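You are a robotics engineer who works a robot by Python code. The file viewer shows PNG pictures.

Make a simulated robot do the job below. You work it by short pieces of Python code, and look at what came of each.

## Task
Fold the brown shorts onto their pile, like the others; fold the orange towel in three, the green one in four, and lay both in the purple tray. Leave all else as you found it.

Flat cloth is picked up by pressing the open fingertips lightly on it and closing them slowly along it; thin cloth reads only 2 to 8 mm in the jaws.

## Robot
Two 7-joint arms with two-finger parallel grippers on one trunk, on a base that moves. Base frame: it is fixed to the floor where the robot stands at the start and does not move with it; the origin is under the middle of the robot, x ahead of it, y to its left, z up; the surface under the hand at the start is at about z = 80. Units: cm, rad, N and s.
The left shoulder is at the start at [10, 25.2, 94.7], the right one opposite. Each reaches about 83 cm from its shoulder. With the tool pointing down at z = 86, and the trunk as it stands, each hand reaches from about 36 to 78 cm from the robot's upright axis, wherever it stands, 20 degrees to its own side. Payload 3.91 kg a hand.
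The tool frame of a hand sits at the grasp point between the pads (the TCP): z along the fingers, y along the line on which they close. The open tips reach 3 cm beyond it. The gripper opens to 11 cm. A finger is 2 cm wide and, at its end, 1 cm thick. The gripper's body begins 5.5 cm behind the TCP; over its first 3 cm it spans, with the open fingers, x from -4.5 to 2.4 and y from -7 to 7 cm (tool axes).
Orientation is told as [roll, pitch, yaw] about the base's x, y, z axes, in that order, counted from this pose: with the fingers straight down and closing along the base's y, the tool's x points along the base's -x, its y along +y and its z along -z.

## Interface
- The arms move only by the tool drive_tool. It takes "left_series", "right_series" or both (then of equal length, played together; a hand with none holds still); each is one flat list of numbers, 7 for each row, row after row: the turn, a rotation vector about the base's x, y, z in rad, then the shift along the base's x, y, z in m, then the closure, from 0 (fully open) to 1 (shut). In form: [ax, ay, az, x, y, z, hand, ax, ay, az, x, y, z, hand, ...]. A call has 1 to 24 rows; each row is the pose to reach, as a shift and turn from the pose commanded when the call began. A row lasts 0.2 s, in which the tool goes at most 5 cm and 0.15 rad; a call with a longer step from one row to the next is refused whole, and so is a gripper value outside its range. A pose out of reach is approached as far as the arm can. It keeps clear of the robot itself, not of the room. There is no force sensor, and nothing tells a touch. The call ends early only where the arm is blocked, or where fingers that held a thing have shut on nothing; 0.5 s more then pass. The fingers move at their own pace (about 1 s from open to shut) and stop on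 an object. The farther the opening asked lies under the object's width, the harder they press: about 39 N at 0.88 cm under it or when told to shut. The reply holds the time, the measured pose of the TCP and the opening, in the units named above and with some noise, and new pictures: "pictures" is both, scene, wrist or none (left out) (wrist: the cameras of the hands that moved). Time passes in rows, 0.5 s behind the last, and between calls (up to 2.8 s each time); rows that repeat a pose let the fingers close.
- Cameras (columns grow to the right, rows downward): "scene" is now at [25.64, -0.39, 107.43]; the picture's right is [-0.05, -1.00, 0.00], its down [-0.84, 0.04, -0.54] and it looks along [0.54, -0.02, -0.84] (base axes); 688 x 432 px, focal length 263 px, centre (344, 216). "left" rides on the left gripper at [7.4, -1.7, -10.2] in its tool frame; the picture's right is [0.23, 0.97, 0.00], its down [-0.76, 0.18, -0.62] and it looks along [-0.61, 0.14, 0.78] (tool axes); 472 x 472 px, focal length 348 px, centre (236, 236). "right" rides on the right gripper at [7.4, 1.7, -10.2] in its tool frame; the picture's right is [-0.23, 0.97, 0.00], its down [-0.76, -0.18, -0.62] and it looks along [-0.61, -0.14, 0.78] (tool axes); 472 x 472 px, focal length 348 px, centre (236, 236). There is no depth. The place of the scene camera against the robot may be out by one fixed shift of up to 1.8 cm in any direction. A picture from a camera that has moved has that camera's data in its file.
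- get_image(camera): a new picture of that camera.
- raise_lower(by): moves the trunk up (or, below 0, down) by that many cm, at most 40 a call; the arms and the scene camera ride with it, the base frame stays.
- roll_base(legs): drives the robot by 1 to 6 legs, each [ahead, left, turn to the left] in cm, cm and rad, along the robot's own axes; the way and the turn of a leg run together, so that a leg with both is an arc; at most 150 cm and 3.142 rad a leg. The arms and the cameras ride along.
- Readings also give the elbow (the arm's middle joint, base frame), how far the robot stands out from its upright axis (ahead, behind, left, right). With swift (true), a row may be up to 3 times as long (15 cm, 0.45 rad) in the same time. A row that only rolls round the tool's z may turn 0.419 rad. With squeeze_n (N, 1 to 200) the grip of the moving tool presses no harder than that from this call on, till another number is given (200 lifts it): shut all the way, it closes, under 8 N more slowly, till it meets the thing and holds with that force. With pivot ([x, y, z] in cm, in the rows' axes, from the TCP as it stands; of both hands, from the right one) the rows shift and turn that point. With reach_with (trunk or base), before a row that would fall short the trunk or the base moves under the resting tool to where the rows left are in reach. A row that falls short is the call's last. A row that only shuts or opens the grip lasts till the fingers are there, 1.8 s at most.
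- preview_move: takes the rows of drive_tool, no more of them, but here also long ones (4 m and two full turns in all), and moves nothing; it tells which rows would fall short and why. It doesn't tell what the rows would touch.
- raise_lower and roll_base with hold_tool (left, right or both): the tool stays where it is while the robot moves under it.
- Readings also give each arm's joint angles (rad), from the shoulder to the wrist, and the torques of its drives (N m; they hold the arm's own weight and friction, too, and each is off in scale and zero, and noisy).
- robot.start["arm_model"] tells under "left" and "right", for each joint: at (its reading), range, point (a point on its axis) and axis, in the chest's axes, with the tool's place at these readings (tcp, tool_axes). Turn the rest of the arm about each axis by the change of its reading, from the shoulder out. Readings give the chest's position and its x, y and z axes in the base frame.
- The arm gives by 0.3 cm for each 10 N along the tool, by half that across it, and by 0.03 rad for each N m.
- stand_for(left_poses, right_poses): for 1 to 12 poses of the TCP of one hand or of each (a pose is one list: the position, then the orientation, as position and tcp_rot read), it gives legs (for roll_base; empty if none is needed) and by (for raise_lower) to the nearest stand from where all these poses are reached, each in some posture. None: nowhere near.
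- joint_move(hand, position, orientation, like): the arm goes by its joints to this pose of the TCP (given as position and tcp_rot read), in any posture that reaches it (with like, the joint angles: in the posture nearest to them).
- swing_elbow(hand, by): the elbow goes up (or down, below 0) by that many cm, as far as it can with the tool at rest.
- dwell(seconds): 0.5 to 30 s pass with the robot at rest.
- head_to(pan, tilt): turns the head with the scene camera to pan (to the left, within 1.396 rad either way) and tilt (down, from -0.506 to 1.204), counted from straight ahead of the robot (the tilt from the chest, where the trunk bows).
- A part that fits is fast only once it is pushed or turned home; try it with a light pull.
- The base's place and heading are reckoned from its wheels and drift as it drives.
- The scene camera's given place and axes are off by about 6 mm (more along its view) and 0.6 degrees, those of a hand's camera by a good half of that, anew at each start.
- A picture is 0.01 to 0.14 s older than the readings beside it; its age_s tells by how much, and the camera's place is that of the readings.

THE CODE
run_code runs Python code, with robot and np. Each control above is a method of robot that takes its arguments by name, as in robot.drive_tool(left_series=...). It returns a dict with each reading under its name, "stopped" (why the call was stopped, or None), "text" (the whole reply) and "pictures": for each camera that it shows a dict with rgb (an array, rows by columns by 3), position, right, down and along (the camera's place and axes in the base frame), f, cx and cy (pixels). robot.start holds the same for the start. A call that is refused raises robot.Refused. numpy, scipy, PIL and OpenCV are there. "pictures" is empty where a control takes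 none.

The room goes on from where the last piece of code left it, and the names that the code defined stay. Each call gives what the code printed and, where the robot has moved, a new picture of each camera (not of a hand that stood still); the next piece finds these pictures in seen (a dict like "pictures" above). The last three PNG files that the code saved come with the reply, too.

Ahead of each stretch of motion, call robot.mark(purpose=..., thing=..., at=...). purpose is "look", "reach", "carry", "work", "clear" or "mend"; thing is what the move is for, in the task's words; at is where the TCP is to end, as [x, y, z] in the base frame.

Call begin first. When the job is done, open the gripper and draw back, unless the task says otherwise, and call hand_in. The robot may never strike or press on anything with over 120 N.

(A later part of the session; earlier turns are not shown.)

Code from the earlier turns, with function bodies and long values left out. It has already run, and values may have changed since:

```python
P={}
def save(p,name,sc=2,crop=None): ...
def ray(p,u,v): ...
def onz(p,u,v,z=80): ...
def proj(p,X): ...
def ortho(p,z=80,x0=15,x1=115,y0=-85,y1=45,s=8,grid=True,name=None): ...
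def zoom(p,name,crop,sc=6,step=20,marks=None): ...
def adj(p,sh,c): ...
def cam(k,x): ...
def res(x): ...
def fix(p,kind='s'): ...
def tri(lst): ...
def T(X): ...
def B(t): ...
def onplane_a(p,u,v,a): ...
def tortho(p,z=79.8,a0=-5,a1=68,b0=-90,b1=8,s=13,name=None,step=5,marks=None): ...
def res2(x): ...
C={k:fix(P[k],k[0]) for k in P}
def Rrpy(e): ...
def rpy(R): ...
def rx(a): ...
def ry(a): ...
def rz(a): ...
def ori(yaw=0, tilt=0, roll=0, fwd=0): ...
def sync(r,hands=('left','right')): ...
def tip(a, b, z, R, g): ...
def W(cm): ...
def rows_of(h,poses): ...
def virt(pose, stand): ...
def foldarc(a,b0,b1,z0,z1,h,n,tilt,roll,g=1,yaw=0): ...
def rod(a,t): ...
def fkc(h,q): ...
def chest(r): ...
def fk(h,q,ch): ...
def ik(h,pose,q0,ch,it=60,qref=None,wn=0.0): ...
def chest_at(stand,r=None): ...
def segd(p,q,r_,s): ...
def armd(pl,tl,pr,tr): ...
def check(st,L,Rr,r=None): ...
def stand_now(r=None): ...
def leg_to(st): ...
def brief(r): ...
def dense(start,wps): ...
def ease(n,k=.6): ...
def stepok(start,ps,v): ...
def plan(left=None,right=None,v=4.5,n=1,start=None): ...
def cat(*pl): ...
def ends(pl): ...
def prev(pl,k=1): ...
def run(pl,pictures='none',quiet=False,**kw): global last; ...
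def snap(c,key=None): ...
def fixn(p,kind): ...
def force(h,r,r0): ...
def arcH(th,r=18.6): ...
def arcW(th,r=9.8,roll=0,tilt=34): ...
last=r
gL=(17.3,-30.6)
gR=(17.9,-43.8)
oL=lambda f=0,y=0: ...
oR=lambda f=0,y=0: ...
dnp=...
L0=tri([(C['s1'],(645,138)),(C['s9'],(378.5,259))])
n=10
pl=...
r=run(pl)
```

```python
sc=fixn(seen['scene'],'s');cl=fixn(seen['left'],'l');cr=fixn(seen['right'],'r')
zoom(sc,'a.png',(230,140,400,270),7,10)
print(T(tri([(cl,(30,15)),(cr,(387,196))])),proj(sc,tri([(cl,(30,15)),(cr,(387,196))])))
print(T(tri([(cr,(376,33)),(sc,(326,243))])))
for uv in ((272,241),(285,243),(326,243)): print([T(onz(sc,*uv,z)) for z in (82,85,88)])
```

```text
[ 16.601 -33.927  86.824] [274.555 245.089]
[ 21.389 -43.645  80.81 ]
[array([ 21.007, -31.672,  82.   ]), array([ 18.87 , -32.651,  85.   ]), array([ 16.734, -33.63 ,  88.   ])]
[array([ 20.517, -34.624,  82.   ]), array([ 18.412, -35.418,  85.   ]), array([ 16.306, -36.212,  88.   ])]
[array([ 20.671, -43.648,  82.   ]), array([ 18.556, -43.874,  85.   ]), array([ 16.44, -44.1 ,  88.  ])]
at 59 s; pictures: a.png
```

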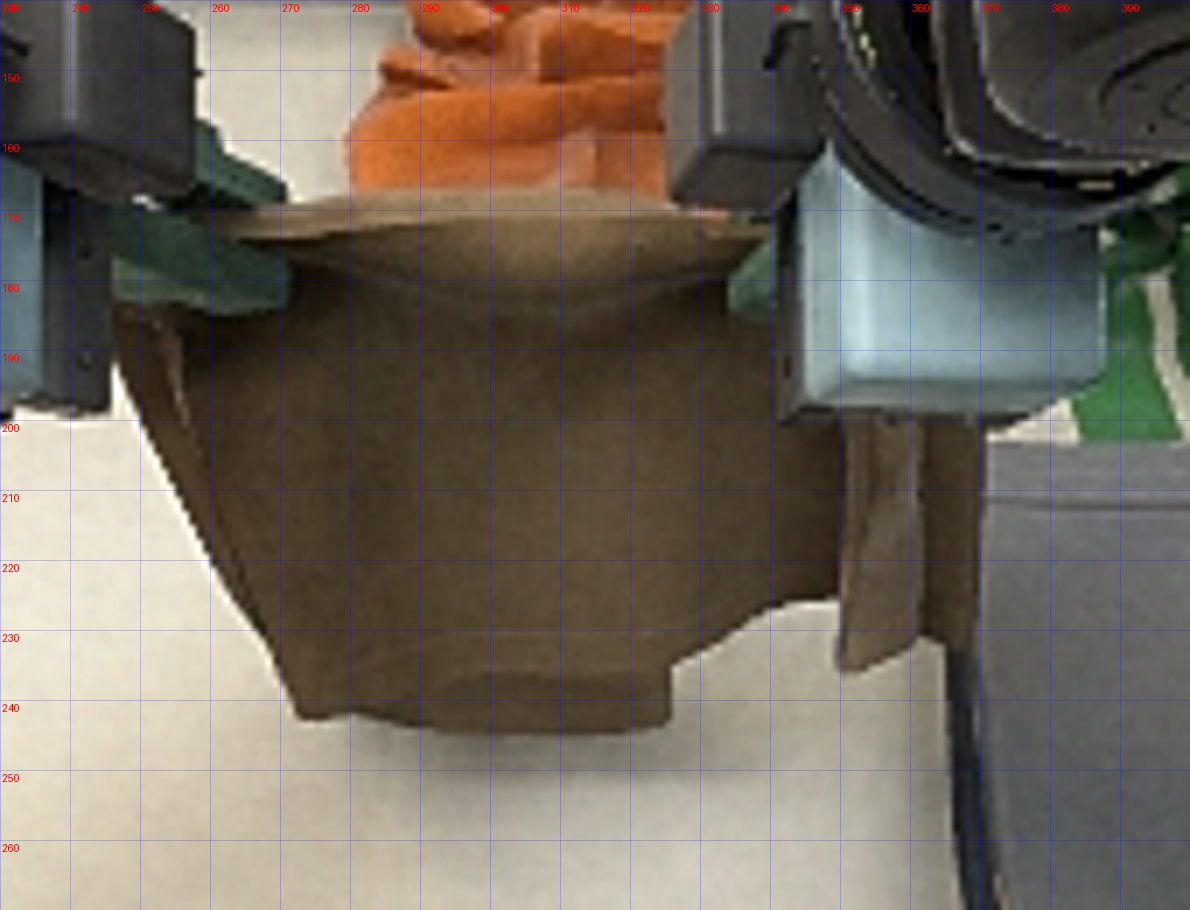

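```python
print('bin lid',[T(onz(sc,u,v,42)) for u,v in ((454,375),(490,350),(541,405),(500,431))],'foot',T(onz(sc,428,400,2)))
BOX=np.array([[x,y,z] for x in(-4.5,-1,2.4) for y in(-7,-3.5,0,3.5,7) for z in(-5.5,-8.5,-12)]+[[x,y,z] for x in(-1,1) for y in(-2,2) for z in(3,0,-3)])
def handpts(h,pose):
    cy=-1.7 if h=='left' else 1.7
    cm=np.array([[7.4+dx,cy+dy,-11.2+dz] for dx in(-2,2) for dy in(-2,2) for dz in(-2,2)])
    return T(pose[0]+np.r_[BOX,cm]@pose[1].T)
OB={'shelf':([30.5,-93.5,112.6],[64,-38.8,114.5]),'tray':([32.3,-91.2,114.5],[61,-40.5,118.5]),'ledge':([-70,-145,93],[2.5,-107.5,98]),'wall':([63,-125,0],[70,80,200]),'rail':([55,-36,116],[64,30,121])}
def bd(X,k):
    lo,hi=map(np.array,OB[k]);return np.linalg.norm(np.maximum(np.maximum(lo-X,X-hi),0),axis=-1)
def clear(h,pose,pts=None,keys=('shelf','tray','ledge')):
    H=handpts(h,pose);o={k:bd(H,k).min() for k in keys}
    if pts is not None:
        t=np.linspace(0,1,13)[:,None];S=np.r_[pts[1]+(pts[3]-pts[1])*t,pts[3]+(pts[5]-pts[3])*t,pts[5]+(pts[6]-pts[5])*t*1.3];rad=np.r_[[5.5]*13,[6.3]*10,[5]*3,[4.5]*13]
        for k in keys: o[k]=min(o[k],(bd(T(S),k)-rad).min())
    return {k:round(float(v),1) for k,v in o.items()},round(float(np.delete(H,np.s_[45:57],0)[:,2].min()),1)
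def sim(h,poses,ch=None,q=None,keys=('shelf','tray','ledge')):
    ch=ch or chest(last);q=np.array(last[h+'_joint angles']) if q is None else q
    for p in poses:
        q,e,pts=ik(h,p,q,ch,150);print(h[0],'tips',T(p[0]+3*p[1][:,2]),'e%.1f'%e,'elbow',T(pts[3]).round(0),*clear(h,p,pts,keys))
    return q
bL,bR=-57.2,-70.4
path=[(24,103.5,55),(29.5,102.8,70),(28.6,100,70),(26.5,96.7,68),(21,94,63),(16.5,89.5,58),(14.3,84.8,55)]
LL=[tip(a,bL,z,oL(f,-2.5),1) for a,z,f in path];RR=[tip(a,bR,z+.3,oR(f,-2.5),1) for a,z,f in path]
for st in ((-37,-51,0),(-38,-52,-.08)):
    q=robot.preview_move(left_series=rows_of('left',[virt(p,st) for p in LL]),right_series=rows_of('right',[virt(p,st) for p in RR]));print(st,q['text'][:520])
sim('left',LL,chest_at(st));sim('right',RR,chest_at(st))
```

```text
bin lid [array([  2.711, -80.34 ,  42.   ]), array([  9.543, -93.307,  42.   ]), array([  -4.219, -102.406,   42.   ]), array([ -9.853, -88.959,  42.   ])] foot [  1.009 -82.588   2.   ]
(-37, -51, 0) every row is in reach
(-38, -52, -0.08) every row is in reach
l tips [ 24.  -57.2 103.5] e0.0 elbow [  2. -21. 115.] {'shelf': 8.7, 'tray': 10.5, 'ledge': 49.4} 102.1
l tips [ 29.5 -57.2 102.8] e0.0 elbow [  3. -22. 113.] {'shelf': 5.8, 'tray': 7.9, 'ledge': 50.7} 98.8
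l tips [ 28.6 -57.2 100. ] e0.0 elbow [  2. -22. 111.] {'shelf': 7.5, 'tray': 10.0, 'ledge': 50.4} 96.0
l tips [ 26.5 -57.2  96.7] e0.0 elbow [  2. -21. 110.] {'shelf': 10.7, 'tray': 13.3, 'ledge': 49.8} 93.1
l tips [ 21.  -57.2  94. ] e0.0 elbow [  2. -21. 108.] {'shelf': 15.8, 'tray': 18.4, 'ledge': 48.7} 91.2
l tips [ 16.5 -57.2  89.5] e0.0 elbow [  1. -21. 106.] {'shelf': 21.3, 'tray': 23.9, 'ledge': 48.4} 87.6
l tips [ 14.3 -57.2  84.8] e0.0 elbow [  1. -22. 103.] {'shelf': 25.5, 'tray': 28.2, 'ledge': 48.4} 83.4
r tips [ 24.  -70.4 103.8] e0.0 elbow [ -11. -101.  117.] {'shelf': 8.7, 'tray': 10.5, 'ledge': 13.3} 102.4
r tips [ 29.5 -70.4 103.1] e0.0 elbow [ -10. -100.  113.] {'shelf': 5.7, 'tray': 7.9, 'ledge': 10.0} 99.1
r tips [ 28.6 -70.4 100.3] e0.0 elbow [ -10. -100.  111.] {'shelf': 7.3, 'tray': 9.8, 'ledge': 8.4} 96.3
r tips [ 26.5 -70.4  97. ] e0.0 elbow [ -11. -101.  109.] {'shelf': 10.5, 'tray': 13.1, 'ledge': 6.8} 93.4
r tips [ 21.  -70.4  94.3] e0.0 elbow [ -13. -103.  109.] {'shelf': 15.7, 'tray': 18.2, 'ledge': 5.6} 91.5
r tips [ 16.5 -70.4  89.8] e0.0 elbow [ -14. -104.  107.] {'shelf': 21.1, 'tray': 23.7, 'ledge': 3.8} 87.9
r tips [ 14.3 -70.4  85.1] e0.0 elbow [ -15. -103.  105.] {'shelf': 25.3, 'tray': 27.9, 'ledge': 2.0} 83.7
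at 64 s; pictures: scene
```

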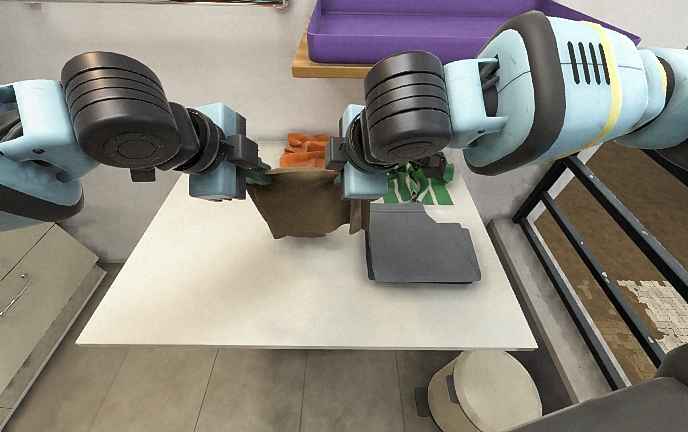

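```python
st=(-37,-49,0.0)
q=robot.preview_move(left_series=rows_of('left',[virt(p,st) for p in LL]),right_series=rows_of('right',[virt(p,st) for p in RR]));print(st,q['text'][:520])
assert 'every' in q['text']
pl=plan(left=[tip(22.5,-36,104,oL(48,5),1)],right=[tip(24.8,-49,104.3,oR(48,5),1)],v=2.5);prev(pl);r=run(pl,quiet=True)
r=robot.roll_base(legs=[leg_to(st)]);last=r;sync(r);brief(r)
```

```text
(-37, -49, 0.0) every row is in reach
preview 2 rows: every row is in reach
t 68.0 stopped None stand [-37.562 -48.658  -0.005]
  left tips [ 19.945 -50.274 104.022] err [0. 0. 0.] w 0.87 elbow [ -0.297 -10.58  114.91 ] q [2.051, 0.487, -1.48, 1.957, 0.885, -1.115, -0.195]
  right tips [ 18.768 -63.354 104.33 ] err [0. 0. 0.] w 0.67 elbow [ -5.676 -94.699 119.6  ] q [2.255, 0.763, -1.655, 2.169, 0.927, -1.347, -0.054]
at 68 s; pictures: scene, right, left
```

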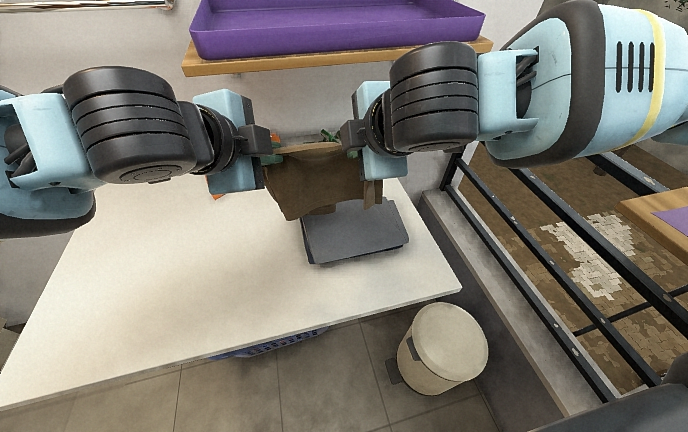

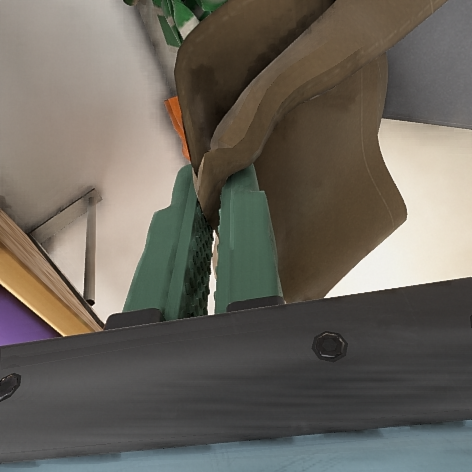

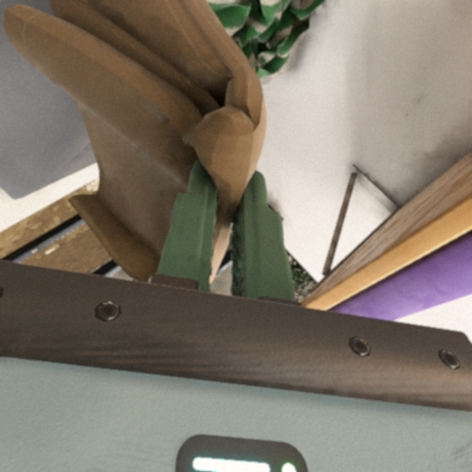

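```python
sc=fixn(seen['scene'],'s')
print('FR',T(onz(sc,462,290,80)),'front edge',T(onz(sc,0,405,80)),'shelfFL',T(onz(sc,184,76,112.7)),'ledge',T(onz(sc,620,201,97)),T(onz(sc,688,252,97)),'pile',T(onz(sc,315,264,82.6)),T(onz(sc,409,241,82.6)))
pl=plan(left=LL[:3],right=RR[:3],v=2.2);q=prev(pl)
if 'every' in q['text']: r=run(pl)
```

```text
FR [ -0.375 -81.666  80.   ] front edge [ 0.185 -3.147 80.   ] shelfFL [ 31.265 -38.79  112.7  ] ledge [   2.034 -107.815   97.   ] [  -9.023 -107.94    97.   ] pile [ 11.205 -53.802  82.6  ] [ 11.912 -74.903  82.6  ]
preview 12 rows: every row is in reach
t 74.0 stopped None stand [-37.584 -48.654  -0.006]
  left tips [ 28.58  -57.281  99.997] err [-0.015 -0.066 -0.001] w 0.87 elbow [  2.072 -21.55  110.9  ] q [1.946, 0.148, -1.67, 1.592, 0.232, -1.157, 0.072]
  right tips [ 28.598 -70.403 100.289] err [ 0.004 -0.012 -0.001] w 0.67 elbow [ -10.554 -100.053  111.09 ] q [1.895, 0.988, -1.6, 1.972, 0.274, -0.73, -0.14]
  >> left joints allow a turn about the tool's z of: [2.269, -3.316]
  >> right joints allow a turn about the tool's z of: [4.887, -3.665]
at 74 s; pictures: scene, right, left
```

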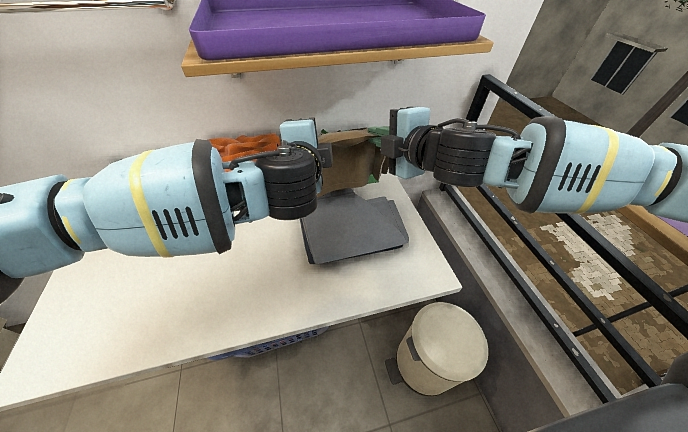

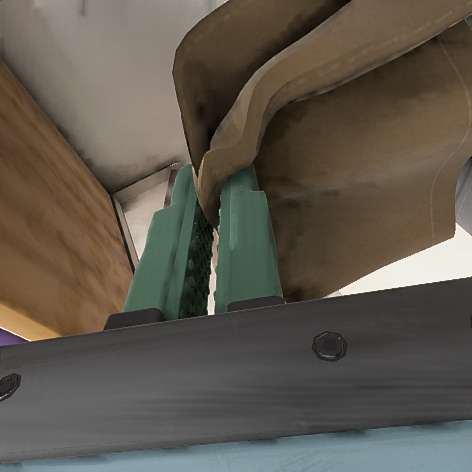

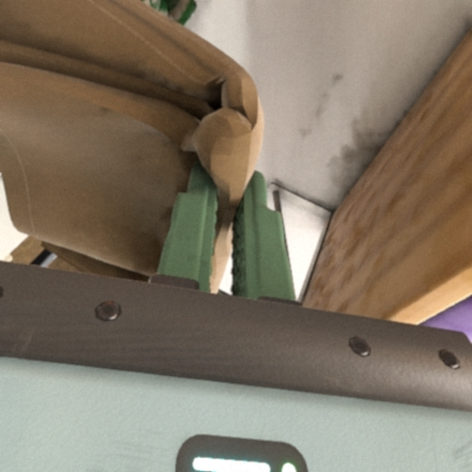

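```python
sc=snap('scene');cr=snap('right');cl=snap('left')
zoom(sc,'a.png',(280,110,430,280),7,10,marks=proj(sc,B([[32.7,-52.9,82.6],[32.9,-67.3,82.6]])))
X=tri([(cr,(455,237)),(sc,(322,194))]);print(T(X),proj(sc,X),proj(cr,X))
```

```text
[ 26.54  -58.599  86.757] [322.229 194.53 ] [452.693 236.904]
at 76 s; pictures: a.png
```

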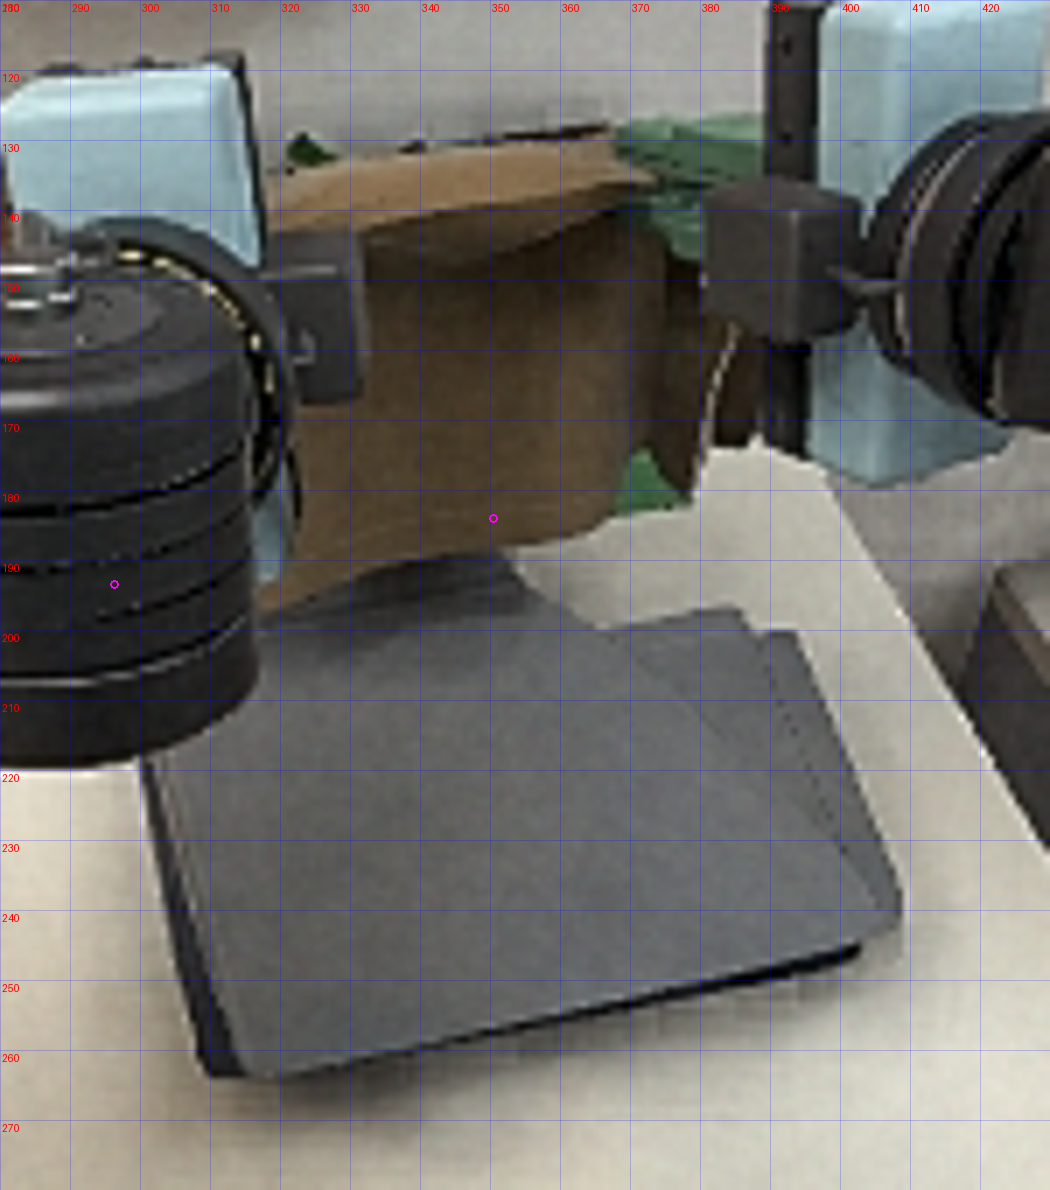

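```python
path=[(26.8,96.6,68),(21.5,94,62),(16.8,89.6,56),(14.3,84.9,50)]
LL=[tip(a,bL,z,oL(f,-2.5),1) for a,z,f in path];RR=[tip(a+.3,bR,z+.2,oR(f,-2.5),1) for a,z,f in path]
sim('right',RR)
pl=plan(left=LL,right=RR,v=2.2);q=prev(pl)
if 'every' in q['text']: r=run(pl)
```

```text
r tips [ 27.1 -70.4  96.8] e0.0 elbow [ -11. -100.  110.] {'shelf': 10.1, 'tray': 12.7, 'ledge': 7.5} 93.2
r tips [ 21.8 -70.4  94.2] e0.0 elbow [ -13. -102.  110.] {'shelf': 14.9, 'tray': 17.5, 'ledge': 6.8} 91.6
r tips [ 17.1 -70.4  89.8] e0.0 elbow [ -15. -103.  109.] {'shelf': 20.3, 'tray': 22.9, 'ledge': 5.7} 88.2
r tips [ 14.6 -70.4  85.1] e0.0 elbow [ -15. -102.  108.] {'shelf': 24.4, 'tray': 27.0, 'ledge': 4.7} 84.6
preview 13 rows: every row is in reach
t 78.8 stopped None stand [-37.584 -48.654  -0.006]
  left tips [ 14.255 -57.238  84.972] err [-0.05  -0.04   0.067] w 0.87 elbow [  0.549 -21.231 103.8  ] q [1.735, 0.155, -1.761, 1.852, 0.305, -1.363, 0.222]
  right tips [ 14.554 -70.433  85.129] err [-0.039 -0.033  0.037] w 0.67 elbow [ -14.877 -102.434  108.   ] q [1.707, 1.114, -1.747, 2.243, 0.251, -0.855, -0.035]
  >> left joints allow a turn about the tool's z of: [2.269, -3.316]
  >> right joints allow a turn about the tool's z of: [4.887, -3.491]
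at 79 s; pictures: scene, right, left
```

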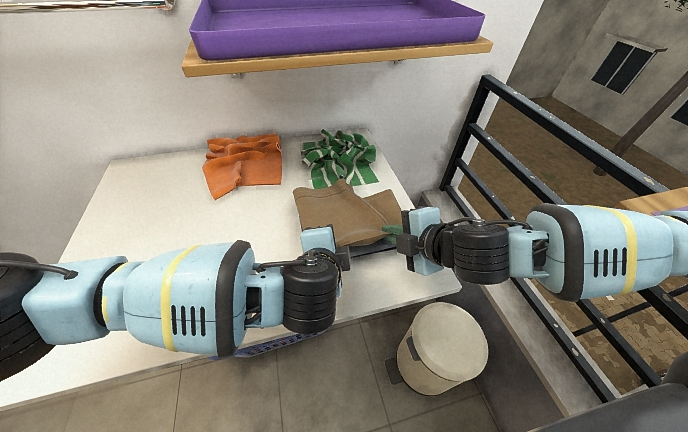

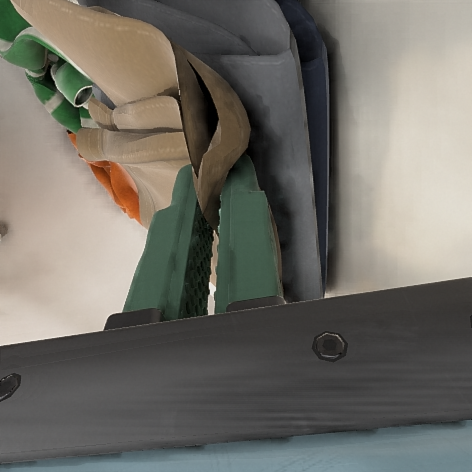

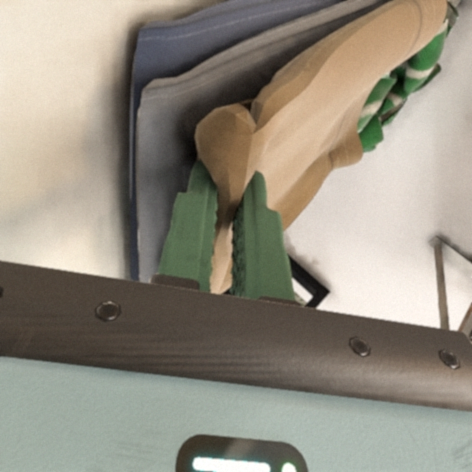

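```python
sc=snap('scene');cr=snap('right');cl=snap('left')
mk=[[32.7,-52.9],[32.9,-67.3],[11.2,-53.6],[11.5,-75],[27,-75],[25.3,-76.6]]
tortho(sc,z=83.5,a0=5,a1=42,b0=-85,b1=-45,s=22,step=2,name='a.png',marks=mk)
print('grey left corner',T(onz(cl,145,85,82.5)),'apex',[T(onz(cl,197,135,z)) for z in(84,85,86)])
print('grey right',T(onz(cr,290,52,82.3)))
zoom(cl,'b.png',(100,0,472,300),3,50,marks=proj(cl,B([[11.2,-53.6,82.6],[32.7,-52.9,82.6]])))
zoom(cr,'c.png',(0,0,372,300),3,50,marks=proj(cr,B([[11.5,-75,82.6]])))
```

```text
grey left corner [ 11.318 -52.946  82.5  ] apex [array([ 12.445, -54.354,  84.   ]), array([ 11.308, -53.166,  85.   ]), array([ 10.17 , -51.977,  86.   ])]
grey right [ 12.593 -74.987  82.3  ]
at 79 s; pictures: a.png, b.png, c.png
```

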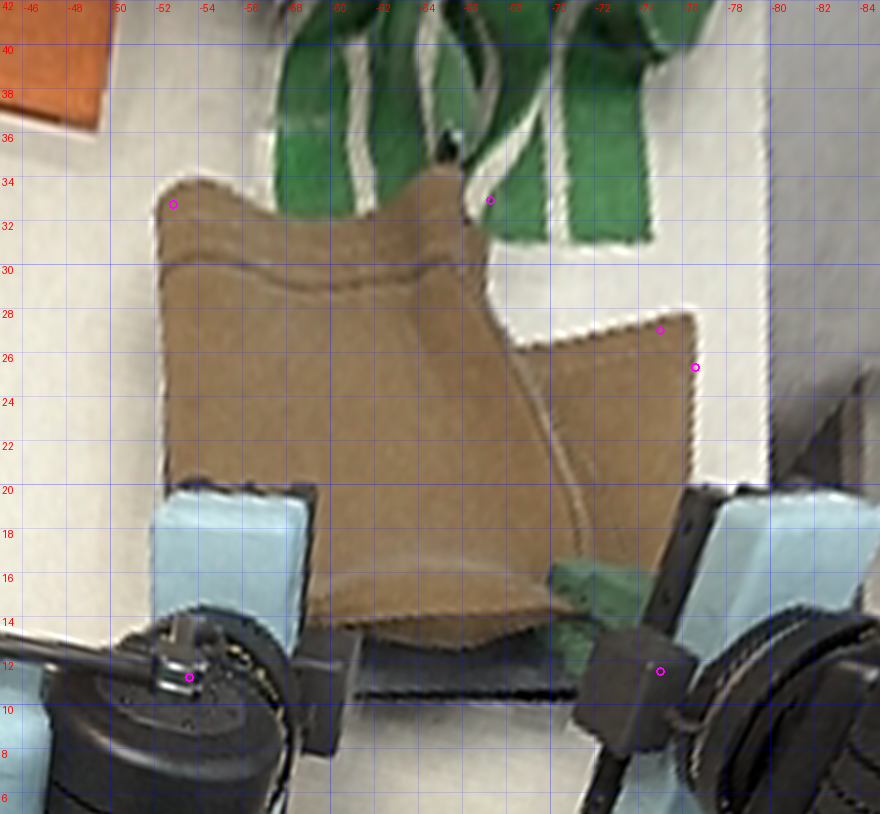

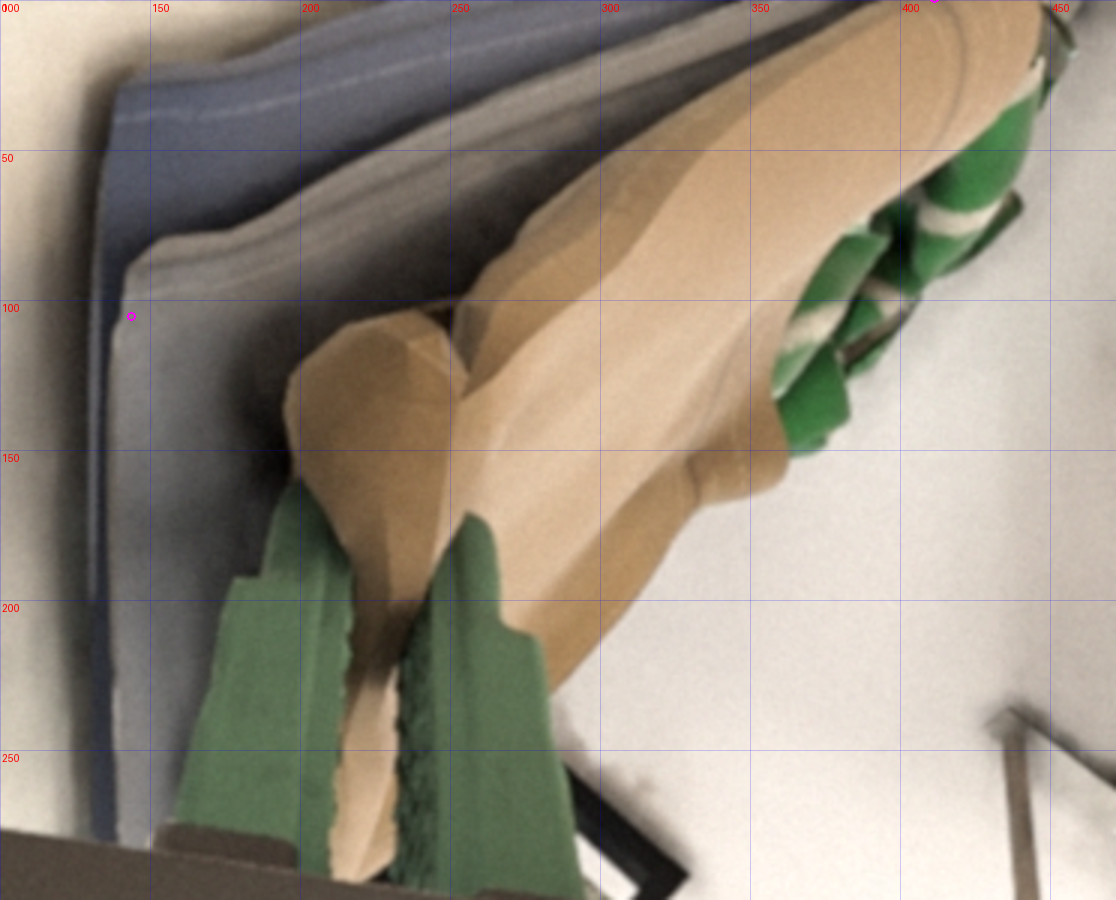

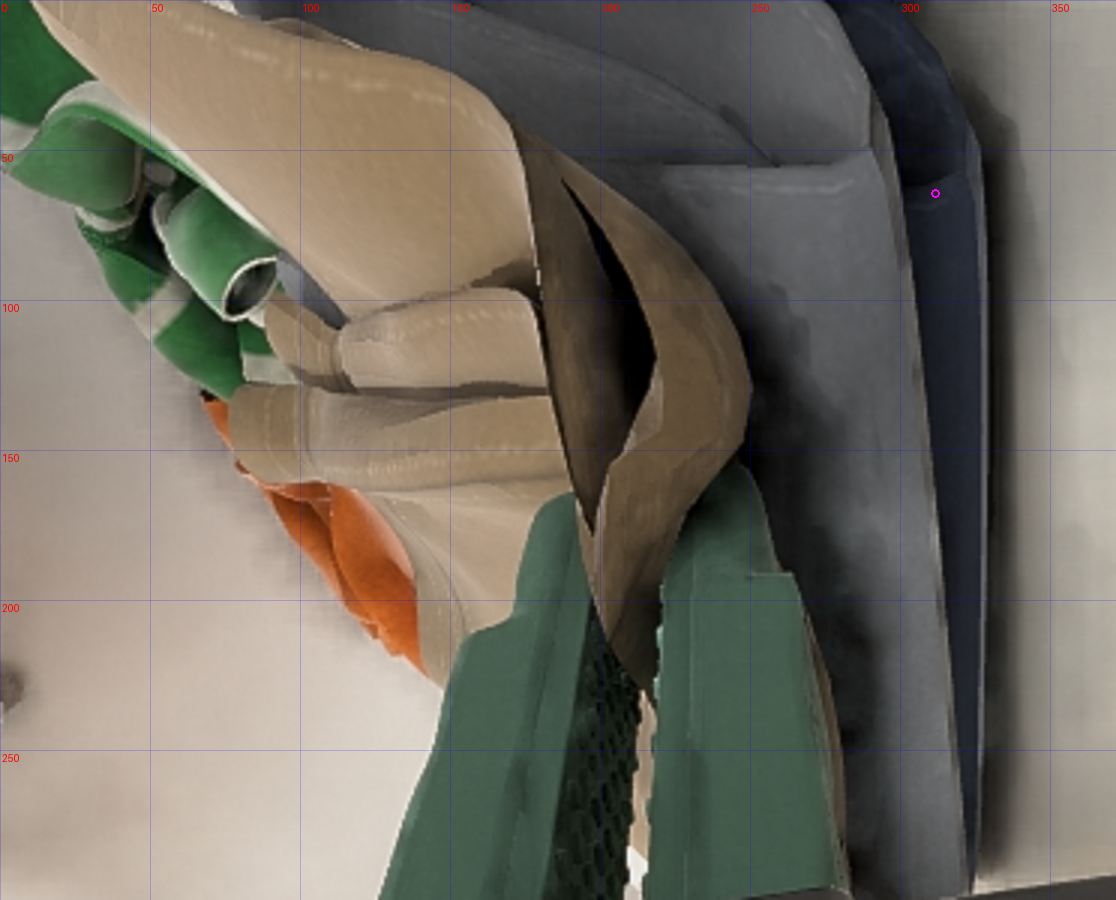

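```python
p1=plan(left=[tip(13.3,bL-.4,84.6,oL(50,-2.5),1)],right=[tip(13.7,bR-.4,84.8,oR(50,-2.5),1)],v=1)
run(p1,quiet=True)
robot.mark(purpose='clear',thing='brown shorts',at=B([11,-45,96]).tolist())
p2={'left':[tip(13.3,bL-.4,84.8,oL(50,-2.5),W(2)),tip(13.1,bL-.4,85.1,oL(50,-2.5),W(3))],'right':[tip(13.7,bR-.4,85,oR(50,-2.5),W(2)),tip(13.5,bR-.4,85.3,oR(50,-2.5),W(3))]}
p3=plan(left=[tip(9.2,bL,85.8,oL(42,-2.5),W(3.2)),tip(9,-52,92,oL(25,5),W(3.4)),tip(14,-36,95,ori(-55,15,0,12),W(3.6))],
        right=[tip(9.6,bR-.4,86,oR(38,-2.5),W(3.2)),tip(9.2,bR+.5,92,oR(22,-5),W(3.4)),tip(10,-71,97,ori(65,15,0,10),W(3.6))],v=3.2,start=ends(p2))
pl=cat(p2,p3);sim('right',pl['right'][1::3]);q=prev(pl)
if 'every' in q['text']: r=run(pl)
```

```text
r tips [ 13.5 -70.8  85.3] e0.0 elbow [ -16. -103.  108.] {'shelf': 25.0, 'tray': 27.6, 'ledge': 4.8} 84.8
r tips [  9.773 -70.874  85.82 ] e0.0 elbow [ -16. -104.  110.] {'shelf': 26.0, 'tray': 28.6, 'ledge': 6.3} 87.2
r tips [  9.219 -69.922  91.6  ] e0.0 elbow [ -14. -103.  114.] {'shelf': 20.8, 'tray': 23.2, 'ledge': 10.5} 95.7
r tips [  9.588 -70.231  95.563] e0.0 elbow [ -13. -102.  116.] {'shelf': 17.4, 'tray': 19.7, 'ledge': 12.3} 100.9
r tips [ 10. -71.  97.] e0.0 elbow [ -13. -102.  116.] {'shelf': 15.8, 'tray': 18.1, 'ledge': 12.9} 103.0
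preview 14 rows: every row is in reach
t 82.9 stopped None stand [-37.584 -48.654  -0.006]
  left tips [ 14.017 -35.982  95.041] err [0.011 0.023 0.038] w 3.57 elbow [ -4.986  -3.456 108.   ] q [1.766, 0.726, -1.22, 2.054, 1.196, -1.496, 0.271]
  right tips [  9.975 -71.022  97.056] err [-0.024 -0.033  0.053] w 3.57 elbow [ -13.169 -101.97   116.1  ] q [2.147, 1.086, -1.588, 2.166, 1.524, -1.264, -0.058]
  >> left joints allow a turn about the tool's z of: [3.316, -2.967]
  >> right joints allow a turn about the tool's z of: [2.967, -2.967]
at 83 s; pictures: scene, right, left
```

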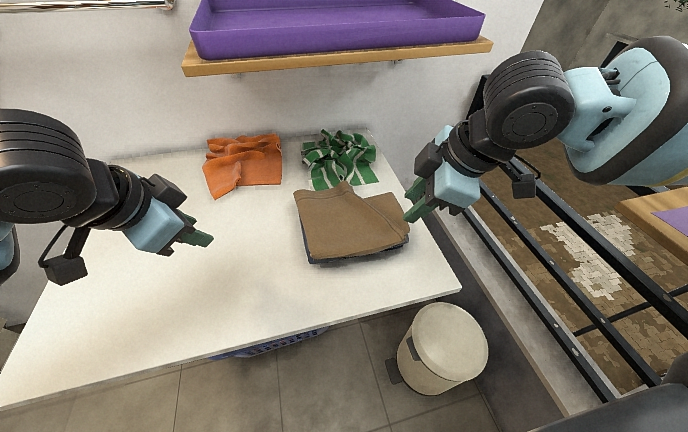

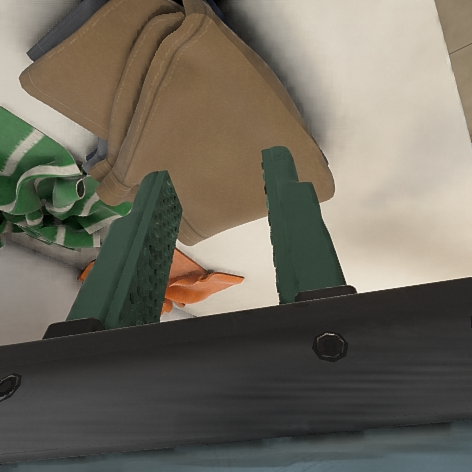

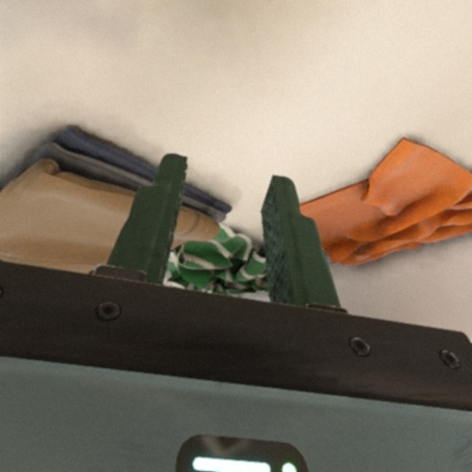

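```python
sc=snap('scene','s10');cr=snap('right','r4');cl=snap('left','l4')
tortho(sc,z=84,a0=5,a1=42,b0=-85,b1=-45,s=22,step=2,name='a.png',marks=mk)
tortho(sc,z=80.5,a0=30,a1=70,b0=-86,b1=-22,s=20,step=2,name='b.png')
zoom(cl,'c.png',(260,110,472,290),5,20)
print('orange L',T(tri([(sc,(215,199)),(cl,(404,138))])),'R',T(tri([(sc,(281,183)),(C['s4'],(365,223)),(C['r0'],(386,272))])))
print('L',T(tri([(C['s6'],(366,109)),(cl,(404,138)),(C['r1'],(390,277))])))
```

```text
orange L [ 38.561 -31.912  79.481] R [ 39.77  -49.351  80.714]
L [ 37.643 -31.892  80.52 ]
at 83 s; pictures: a.png, b.png, c.png
```

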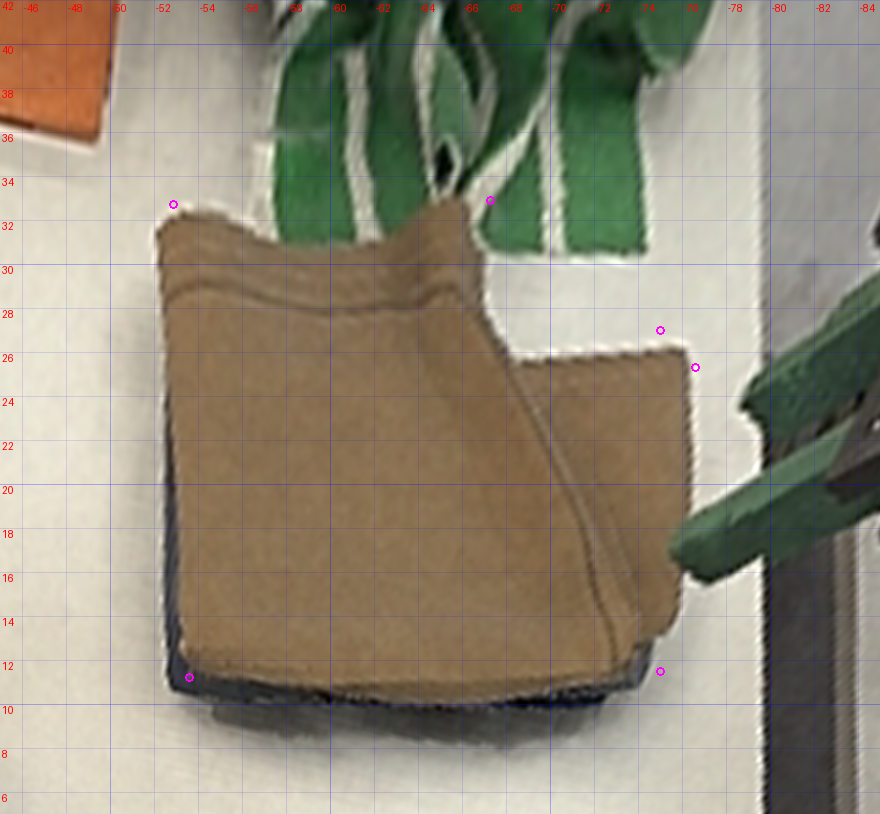

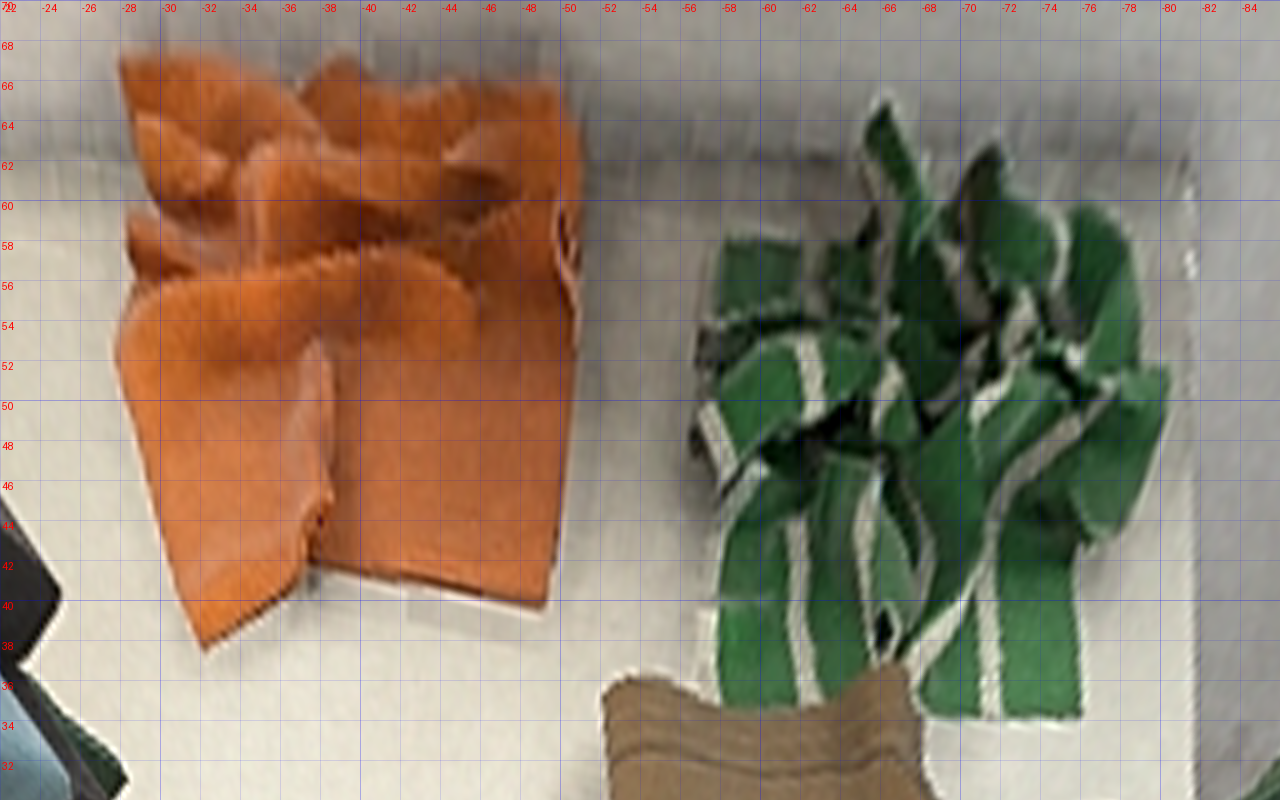

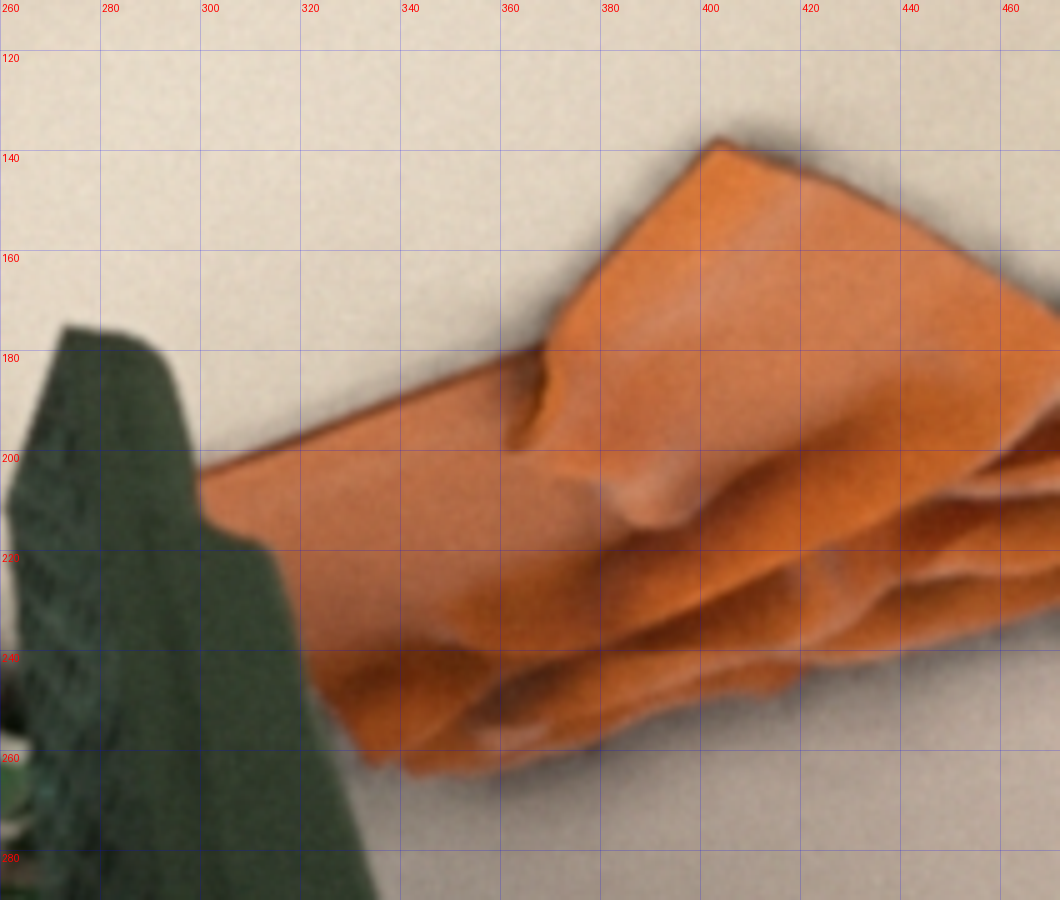

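```python
st=(-32,-33.5,0)
oL=lambda t=35,f=0:ori(-28,t,0,f);oR=lambda t=35,f=0:ori(30,t,0,f)
gL=(40.6,-32.9);gR=(42.1,-47.6)
LL=[tip(33,-29,88,oL(),W(3.6)),tip(*gL,80.6,oL(),W(3.6)),tip(28,-27,90,oL(35,5),1),tip(18,-19,105,oL(35,15),1),tip(12,-16,126,oL(35,25),1),tip(38,-16,95,oL(35,10),1),tip(25,-16,82,oL(),1)]
RR=[tip(34,-49,89,oR(),W(3.6)),tip(*gR,80.9,oR(),W(3.6)),tip(28,-45,90,oR(35,5),1),tip(18,-37,105,oR(35,15),1),tip(12,-34,126,oR(35,25),1),tip(38,-34,95,oR(35,10),1),tip(25,-34,82,oR(),1)]
q=robot.preview_move(left_series=rows_of('left',[virt(p,st) for p in LL]),right_series=rows_of('right',[virt(p,st) for p in RR]));print(st,q['text'][:720])
sim('left',LL,chest_at(st));sim('right',RR,chest_at(st))
```

```text
(-32, -33.5, 0) right hand would fall short: row 5 (row 5: the arm would meet the robot's body; short by 3.1 cm and 0.017 rad; another posture of the arm reaches the last pose; with reach_with the robot looks for a place from which the rows are in reach)
l tips [ 33. -29.  88.] e0.0 elbow [  4.   2. 103.] {'shelf': 12.5, 'tray': 15.5, 'ledge': 77.4} 92.6
l tips [ 40.6 -32.9  80.6] e0.0 elbow [  5.  -8. 102.] {'shelf': 13.3, 'tray': 16.1, 'ledge': 76.9} 85.2
l tips [ 28. -27.  90.] e0.0 elbow [  2.   6. 102.] {'shelf': 16.2, 'tray': 19.3, 'ledge': 77.6} 93.3
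l tips [ 18. -19. 105.] e0.0 elbow [ -3.  15. 109.] {'shelf': 23.0, 'tray': 25.9, 'ledge': 84.7} 105.6
l tips [ 12. -16. 126.] e0.0 elbow [ -3.  15. 120.] {'shelf': 30.5, 'tray': 31.5, 'ledge': 92.7} 124.0
l tips [ 38. -16.  95.] e0.0 elbow [  1.  10. 105.] {'shelf': 19.2, 'tray': 21.6, 'ledge': 91.0} 97.0
l tips [ 25. -16.  82.] e0.0 elbow [ -5.  14. 100.] {'shelf': 27.9, 'tray': 31.0, 'ledge': 87.8} 86.6
r tips [ 34. -49.  89.] e0.0 elbow [  2. -78. 111.] {'shelf': 4.3, 'tray': 6.9, 'ledge': 26.3} 93.6
r tips [ 42.1 -47.6  80.9] e0.0 elbow [  5. -69. 106.] {'shelf': 6.8, 'tray': 9.4, 'ledge': 33.1} 85.5
r tips [ 28. -45.  90.] e0.0 elbow [  1. -78. 111.] {'shelf': 9.1, 'tray': 11.6, 'ledge': 25.8} 93.3
r tips [ 18. -37. 105.] e0.0 elbow [  4. -74. 119.] {'shelf': 12.6, 'tray': 14.4, 'ledge': 32.9} 105.7
r tips [ 12. -34. 126.] e0.0 elbow [  1. -70. 131.] {'shelf': 21.3, 'tray': 21.5, 'ledge': 43.9} 124.0
r tips [ 38. -34.  95.] e0.0 elbow [  7. -66. 113.] {'shelf': 1.5, 'tray': 4.0, 'ledge': 37.9} 97.0
r tips [ 25. -34.  82.] e0.0 elbow [  5. -69. 106.] {'shelf': 15.3, 'tray': 17.8, 'ledge': 33.0} 86.6
at 83 s; pictures: scene
```

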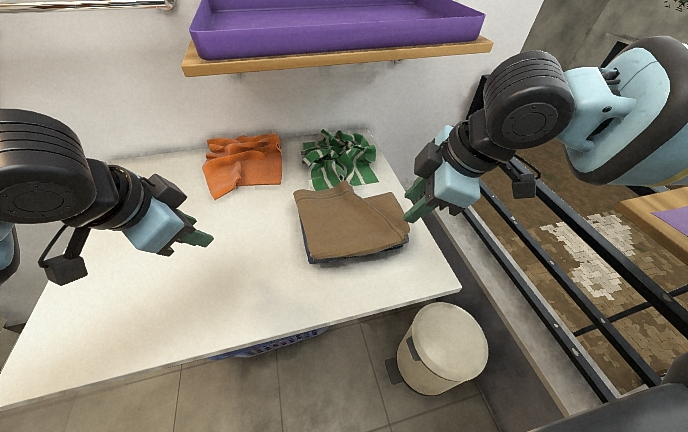

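```python
oL=lambda t=35,f=0:ori(-32,t,0,f);oR=lambda t=26,f=0:ori(10,t,0,f)
gL=(40.6,-32.9);gR=(42.1,-47.4)
st=(-31.5,-33.5,0)
robot.mark(purpose='reach',thing='orange towel',at=B([39,-32,83]).tolist())
r=robot.head_to(pan=0.0,tilt=0.8)
r=robot.roll_base(legs=[leg_to(st)]);last=r;sync(r);brief(r);sc=fixn(r['pictures']['scene'],'s');C['s11']=sc
tortho(sc,z=80.2,name='a.png')
pl=plan(left=[tip(28,-25,89,ori(-40,30),W(3.6)),tip(38.5,-31.8,84.5,oL(),W(3.6))],right=[tip(26,-48,91,ori(25,26),W(3.6)),tip(34,-46,86.5,oR(),W(3.6)),tip(40.5,-47,84.5,oR(),W(3.6))],v=3.5)
sim('right',pl['right']);q=prev(pl)
```

```text
t 86.2 stopped None stand [-31.405 -33.486   0.012]
  left tips [ 20.022 -20.433  95.04 ] err [0. 0. 0.] w 3.57 elbow [  0.843  11.939 108.   ] q [1.766, 0.726, -1.22, 2.054, 1.194, -1.496, 0.272]
  right tips [ 16.246 -55.438  97.006] err [0. 0. 0.] w 3.57 elbow [ -6.615 -86.464 116.09 ] q [2.145, 1.086, -1.59, 2.168, 1.524, -1.264, -0.058]
r tips [ 16.407 -54.928  96.861] e0.0 elbow [ -6. -86. 116.] {'shelf': 9.8, 'tray': 12.1, 'ledge': 21.5} 102.9
r tips [ 16.742 -54.213  96.6  ] e0.0 elbow [ -6. -86. 116.] {'shelf': 9.6, 'tray': 12.0, 'ledge': 21.8} 102.7
r tips [ 17.326 -53.331  96.189] e0.0 elbow [ -5. -85. 116.] {'shelf': 9.4, 'tray': 11.8, 'ledge': 22.2} 102.3
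r tips [ 18.213 -52.333  95.605] e0.0 elbow [ -4. -84. 116.] {'shelf': 9.0, 'tray': 11.3, 'ledge': 22.7} 101.7
r tips [ 19.431 -51.276  94.841] e0.0 elbow [ -3. -83. 115.] {'shelf': 8.6, 'tray': 10.8, 'ledge': 23.3} 101.0
r tips [ 20.968 -50.226  93.91 ] e0.0 elbow [ -1. -82. 115.] {'shelf': 7.8, 'tray': 10.2, 'ledge': 24.0} 100.2
r tips [ 22.776 -49.249  92.844] e0.0 elbow [  0. -81. 114.] {'shelf': 7.2, 'tray': 9.8, 'ledge': 24.8} 99.2
r tips [ 24.779 -48.408  91.691] e0.0 elbow [  1. -80. 114.] {'shelf': 7.1, 'tray': 9.7, 'ledge': 25.7} 98.2
r tips [ 26.968 -47.742  90.432] e0.0 elbow [  2. -78. 113.] {'shelf': 7.4, 'tray': 9.9, 'ledge': 26.8} 97.0
r tips [ 29.738 -47.024  88.752] e0.0 elbow [  4. -76. 112.] {'shelf': 5.8, 'tray': 8.2, 'ledge': 28.5} 95.3
r tips [ 32.582 -46.325  87.162] e0.0 elbow [  5. -73. 111.] {'shelf': 4.3, 'tray': 6.9, 'ledge': 30.6} 93.8
r tips [ 35.029 -45.844  86.089] e0.0 elbow [  6. -71. 110.] {'shelf': 3.4, 'tray': 6.0, 'ledge': 32.5} 92.7
r tips [ 37.261 -46.066  85.334] e0.0 elbow [  6. -70. 110.] {'shelf': 3.0, 'tray': 5.4, 'ledge': 33.7} 91.9
r tips [ 39.142 -46.573  84.814] e0.0 elbow [  7. -68. 110.] {'shelf': 3.1, 'tray': 5.3, 'ledge': 34.7} 91.4
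r tips [ 40.5 -47.   84.5] e0.0 elbow [  7. -67. 109.] {'shelf': 2.6, 'tray': 5.2, 'ledge': 35.6} 91.1
preview 15 rows: every row is in reach
at 86 s; pictures: scene, right, left, a.png
```

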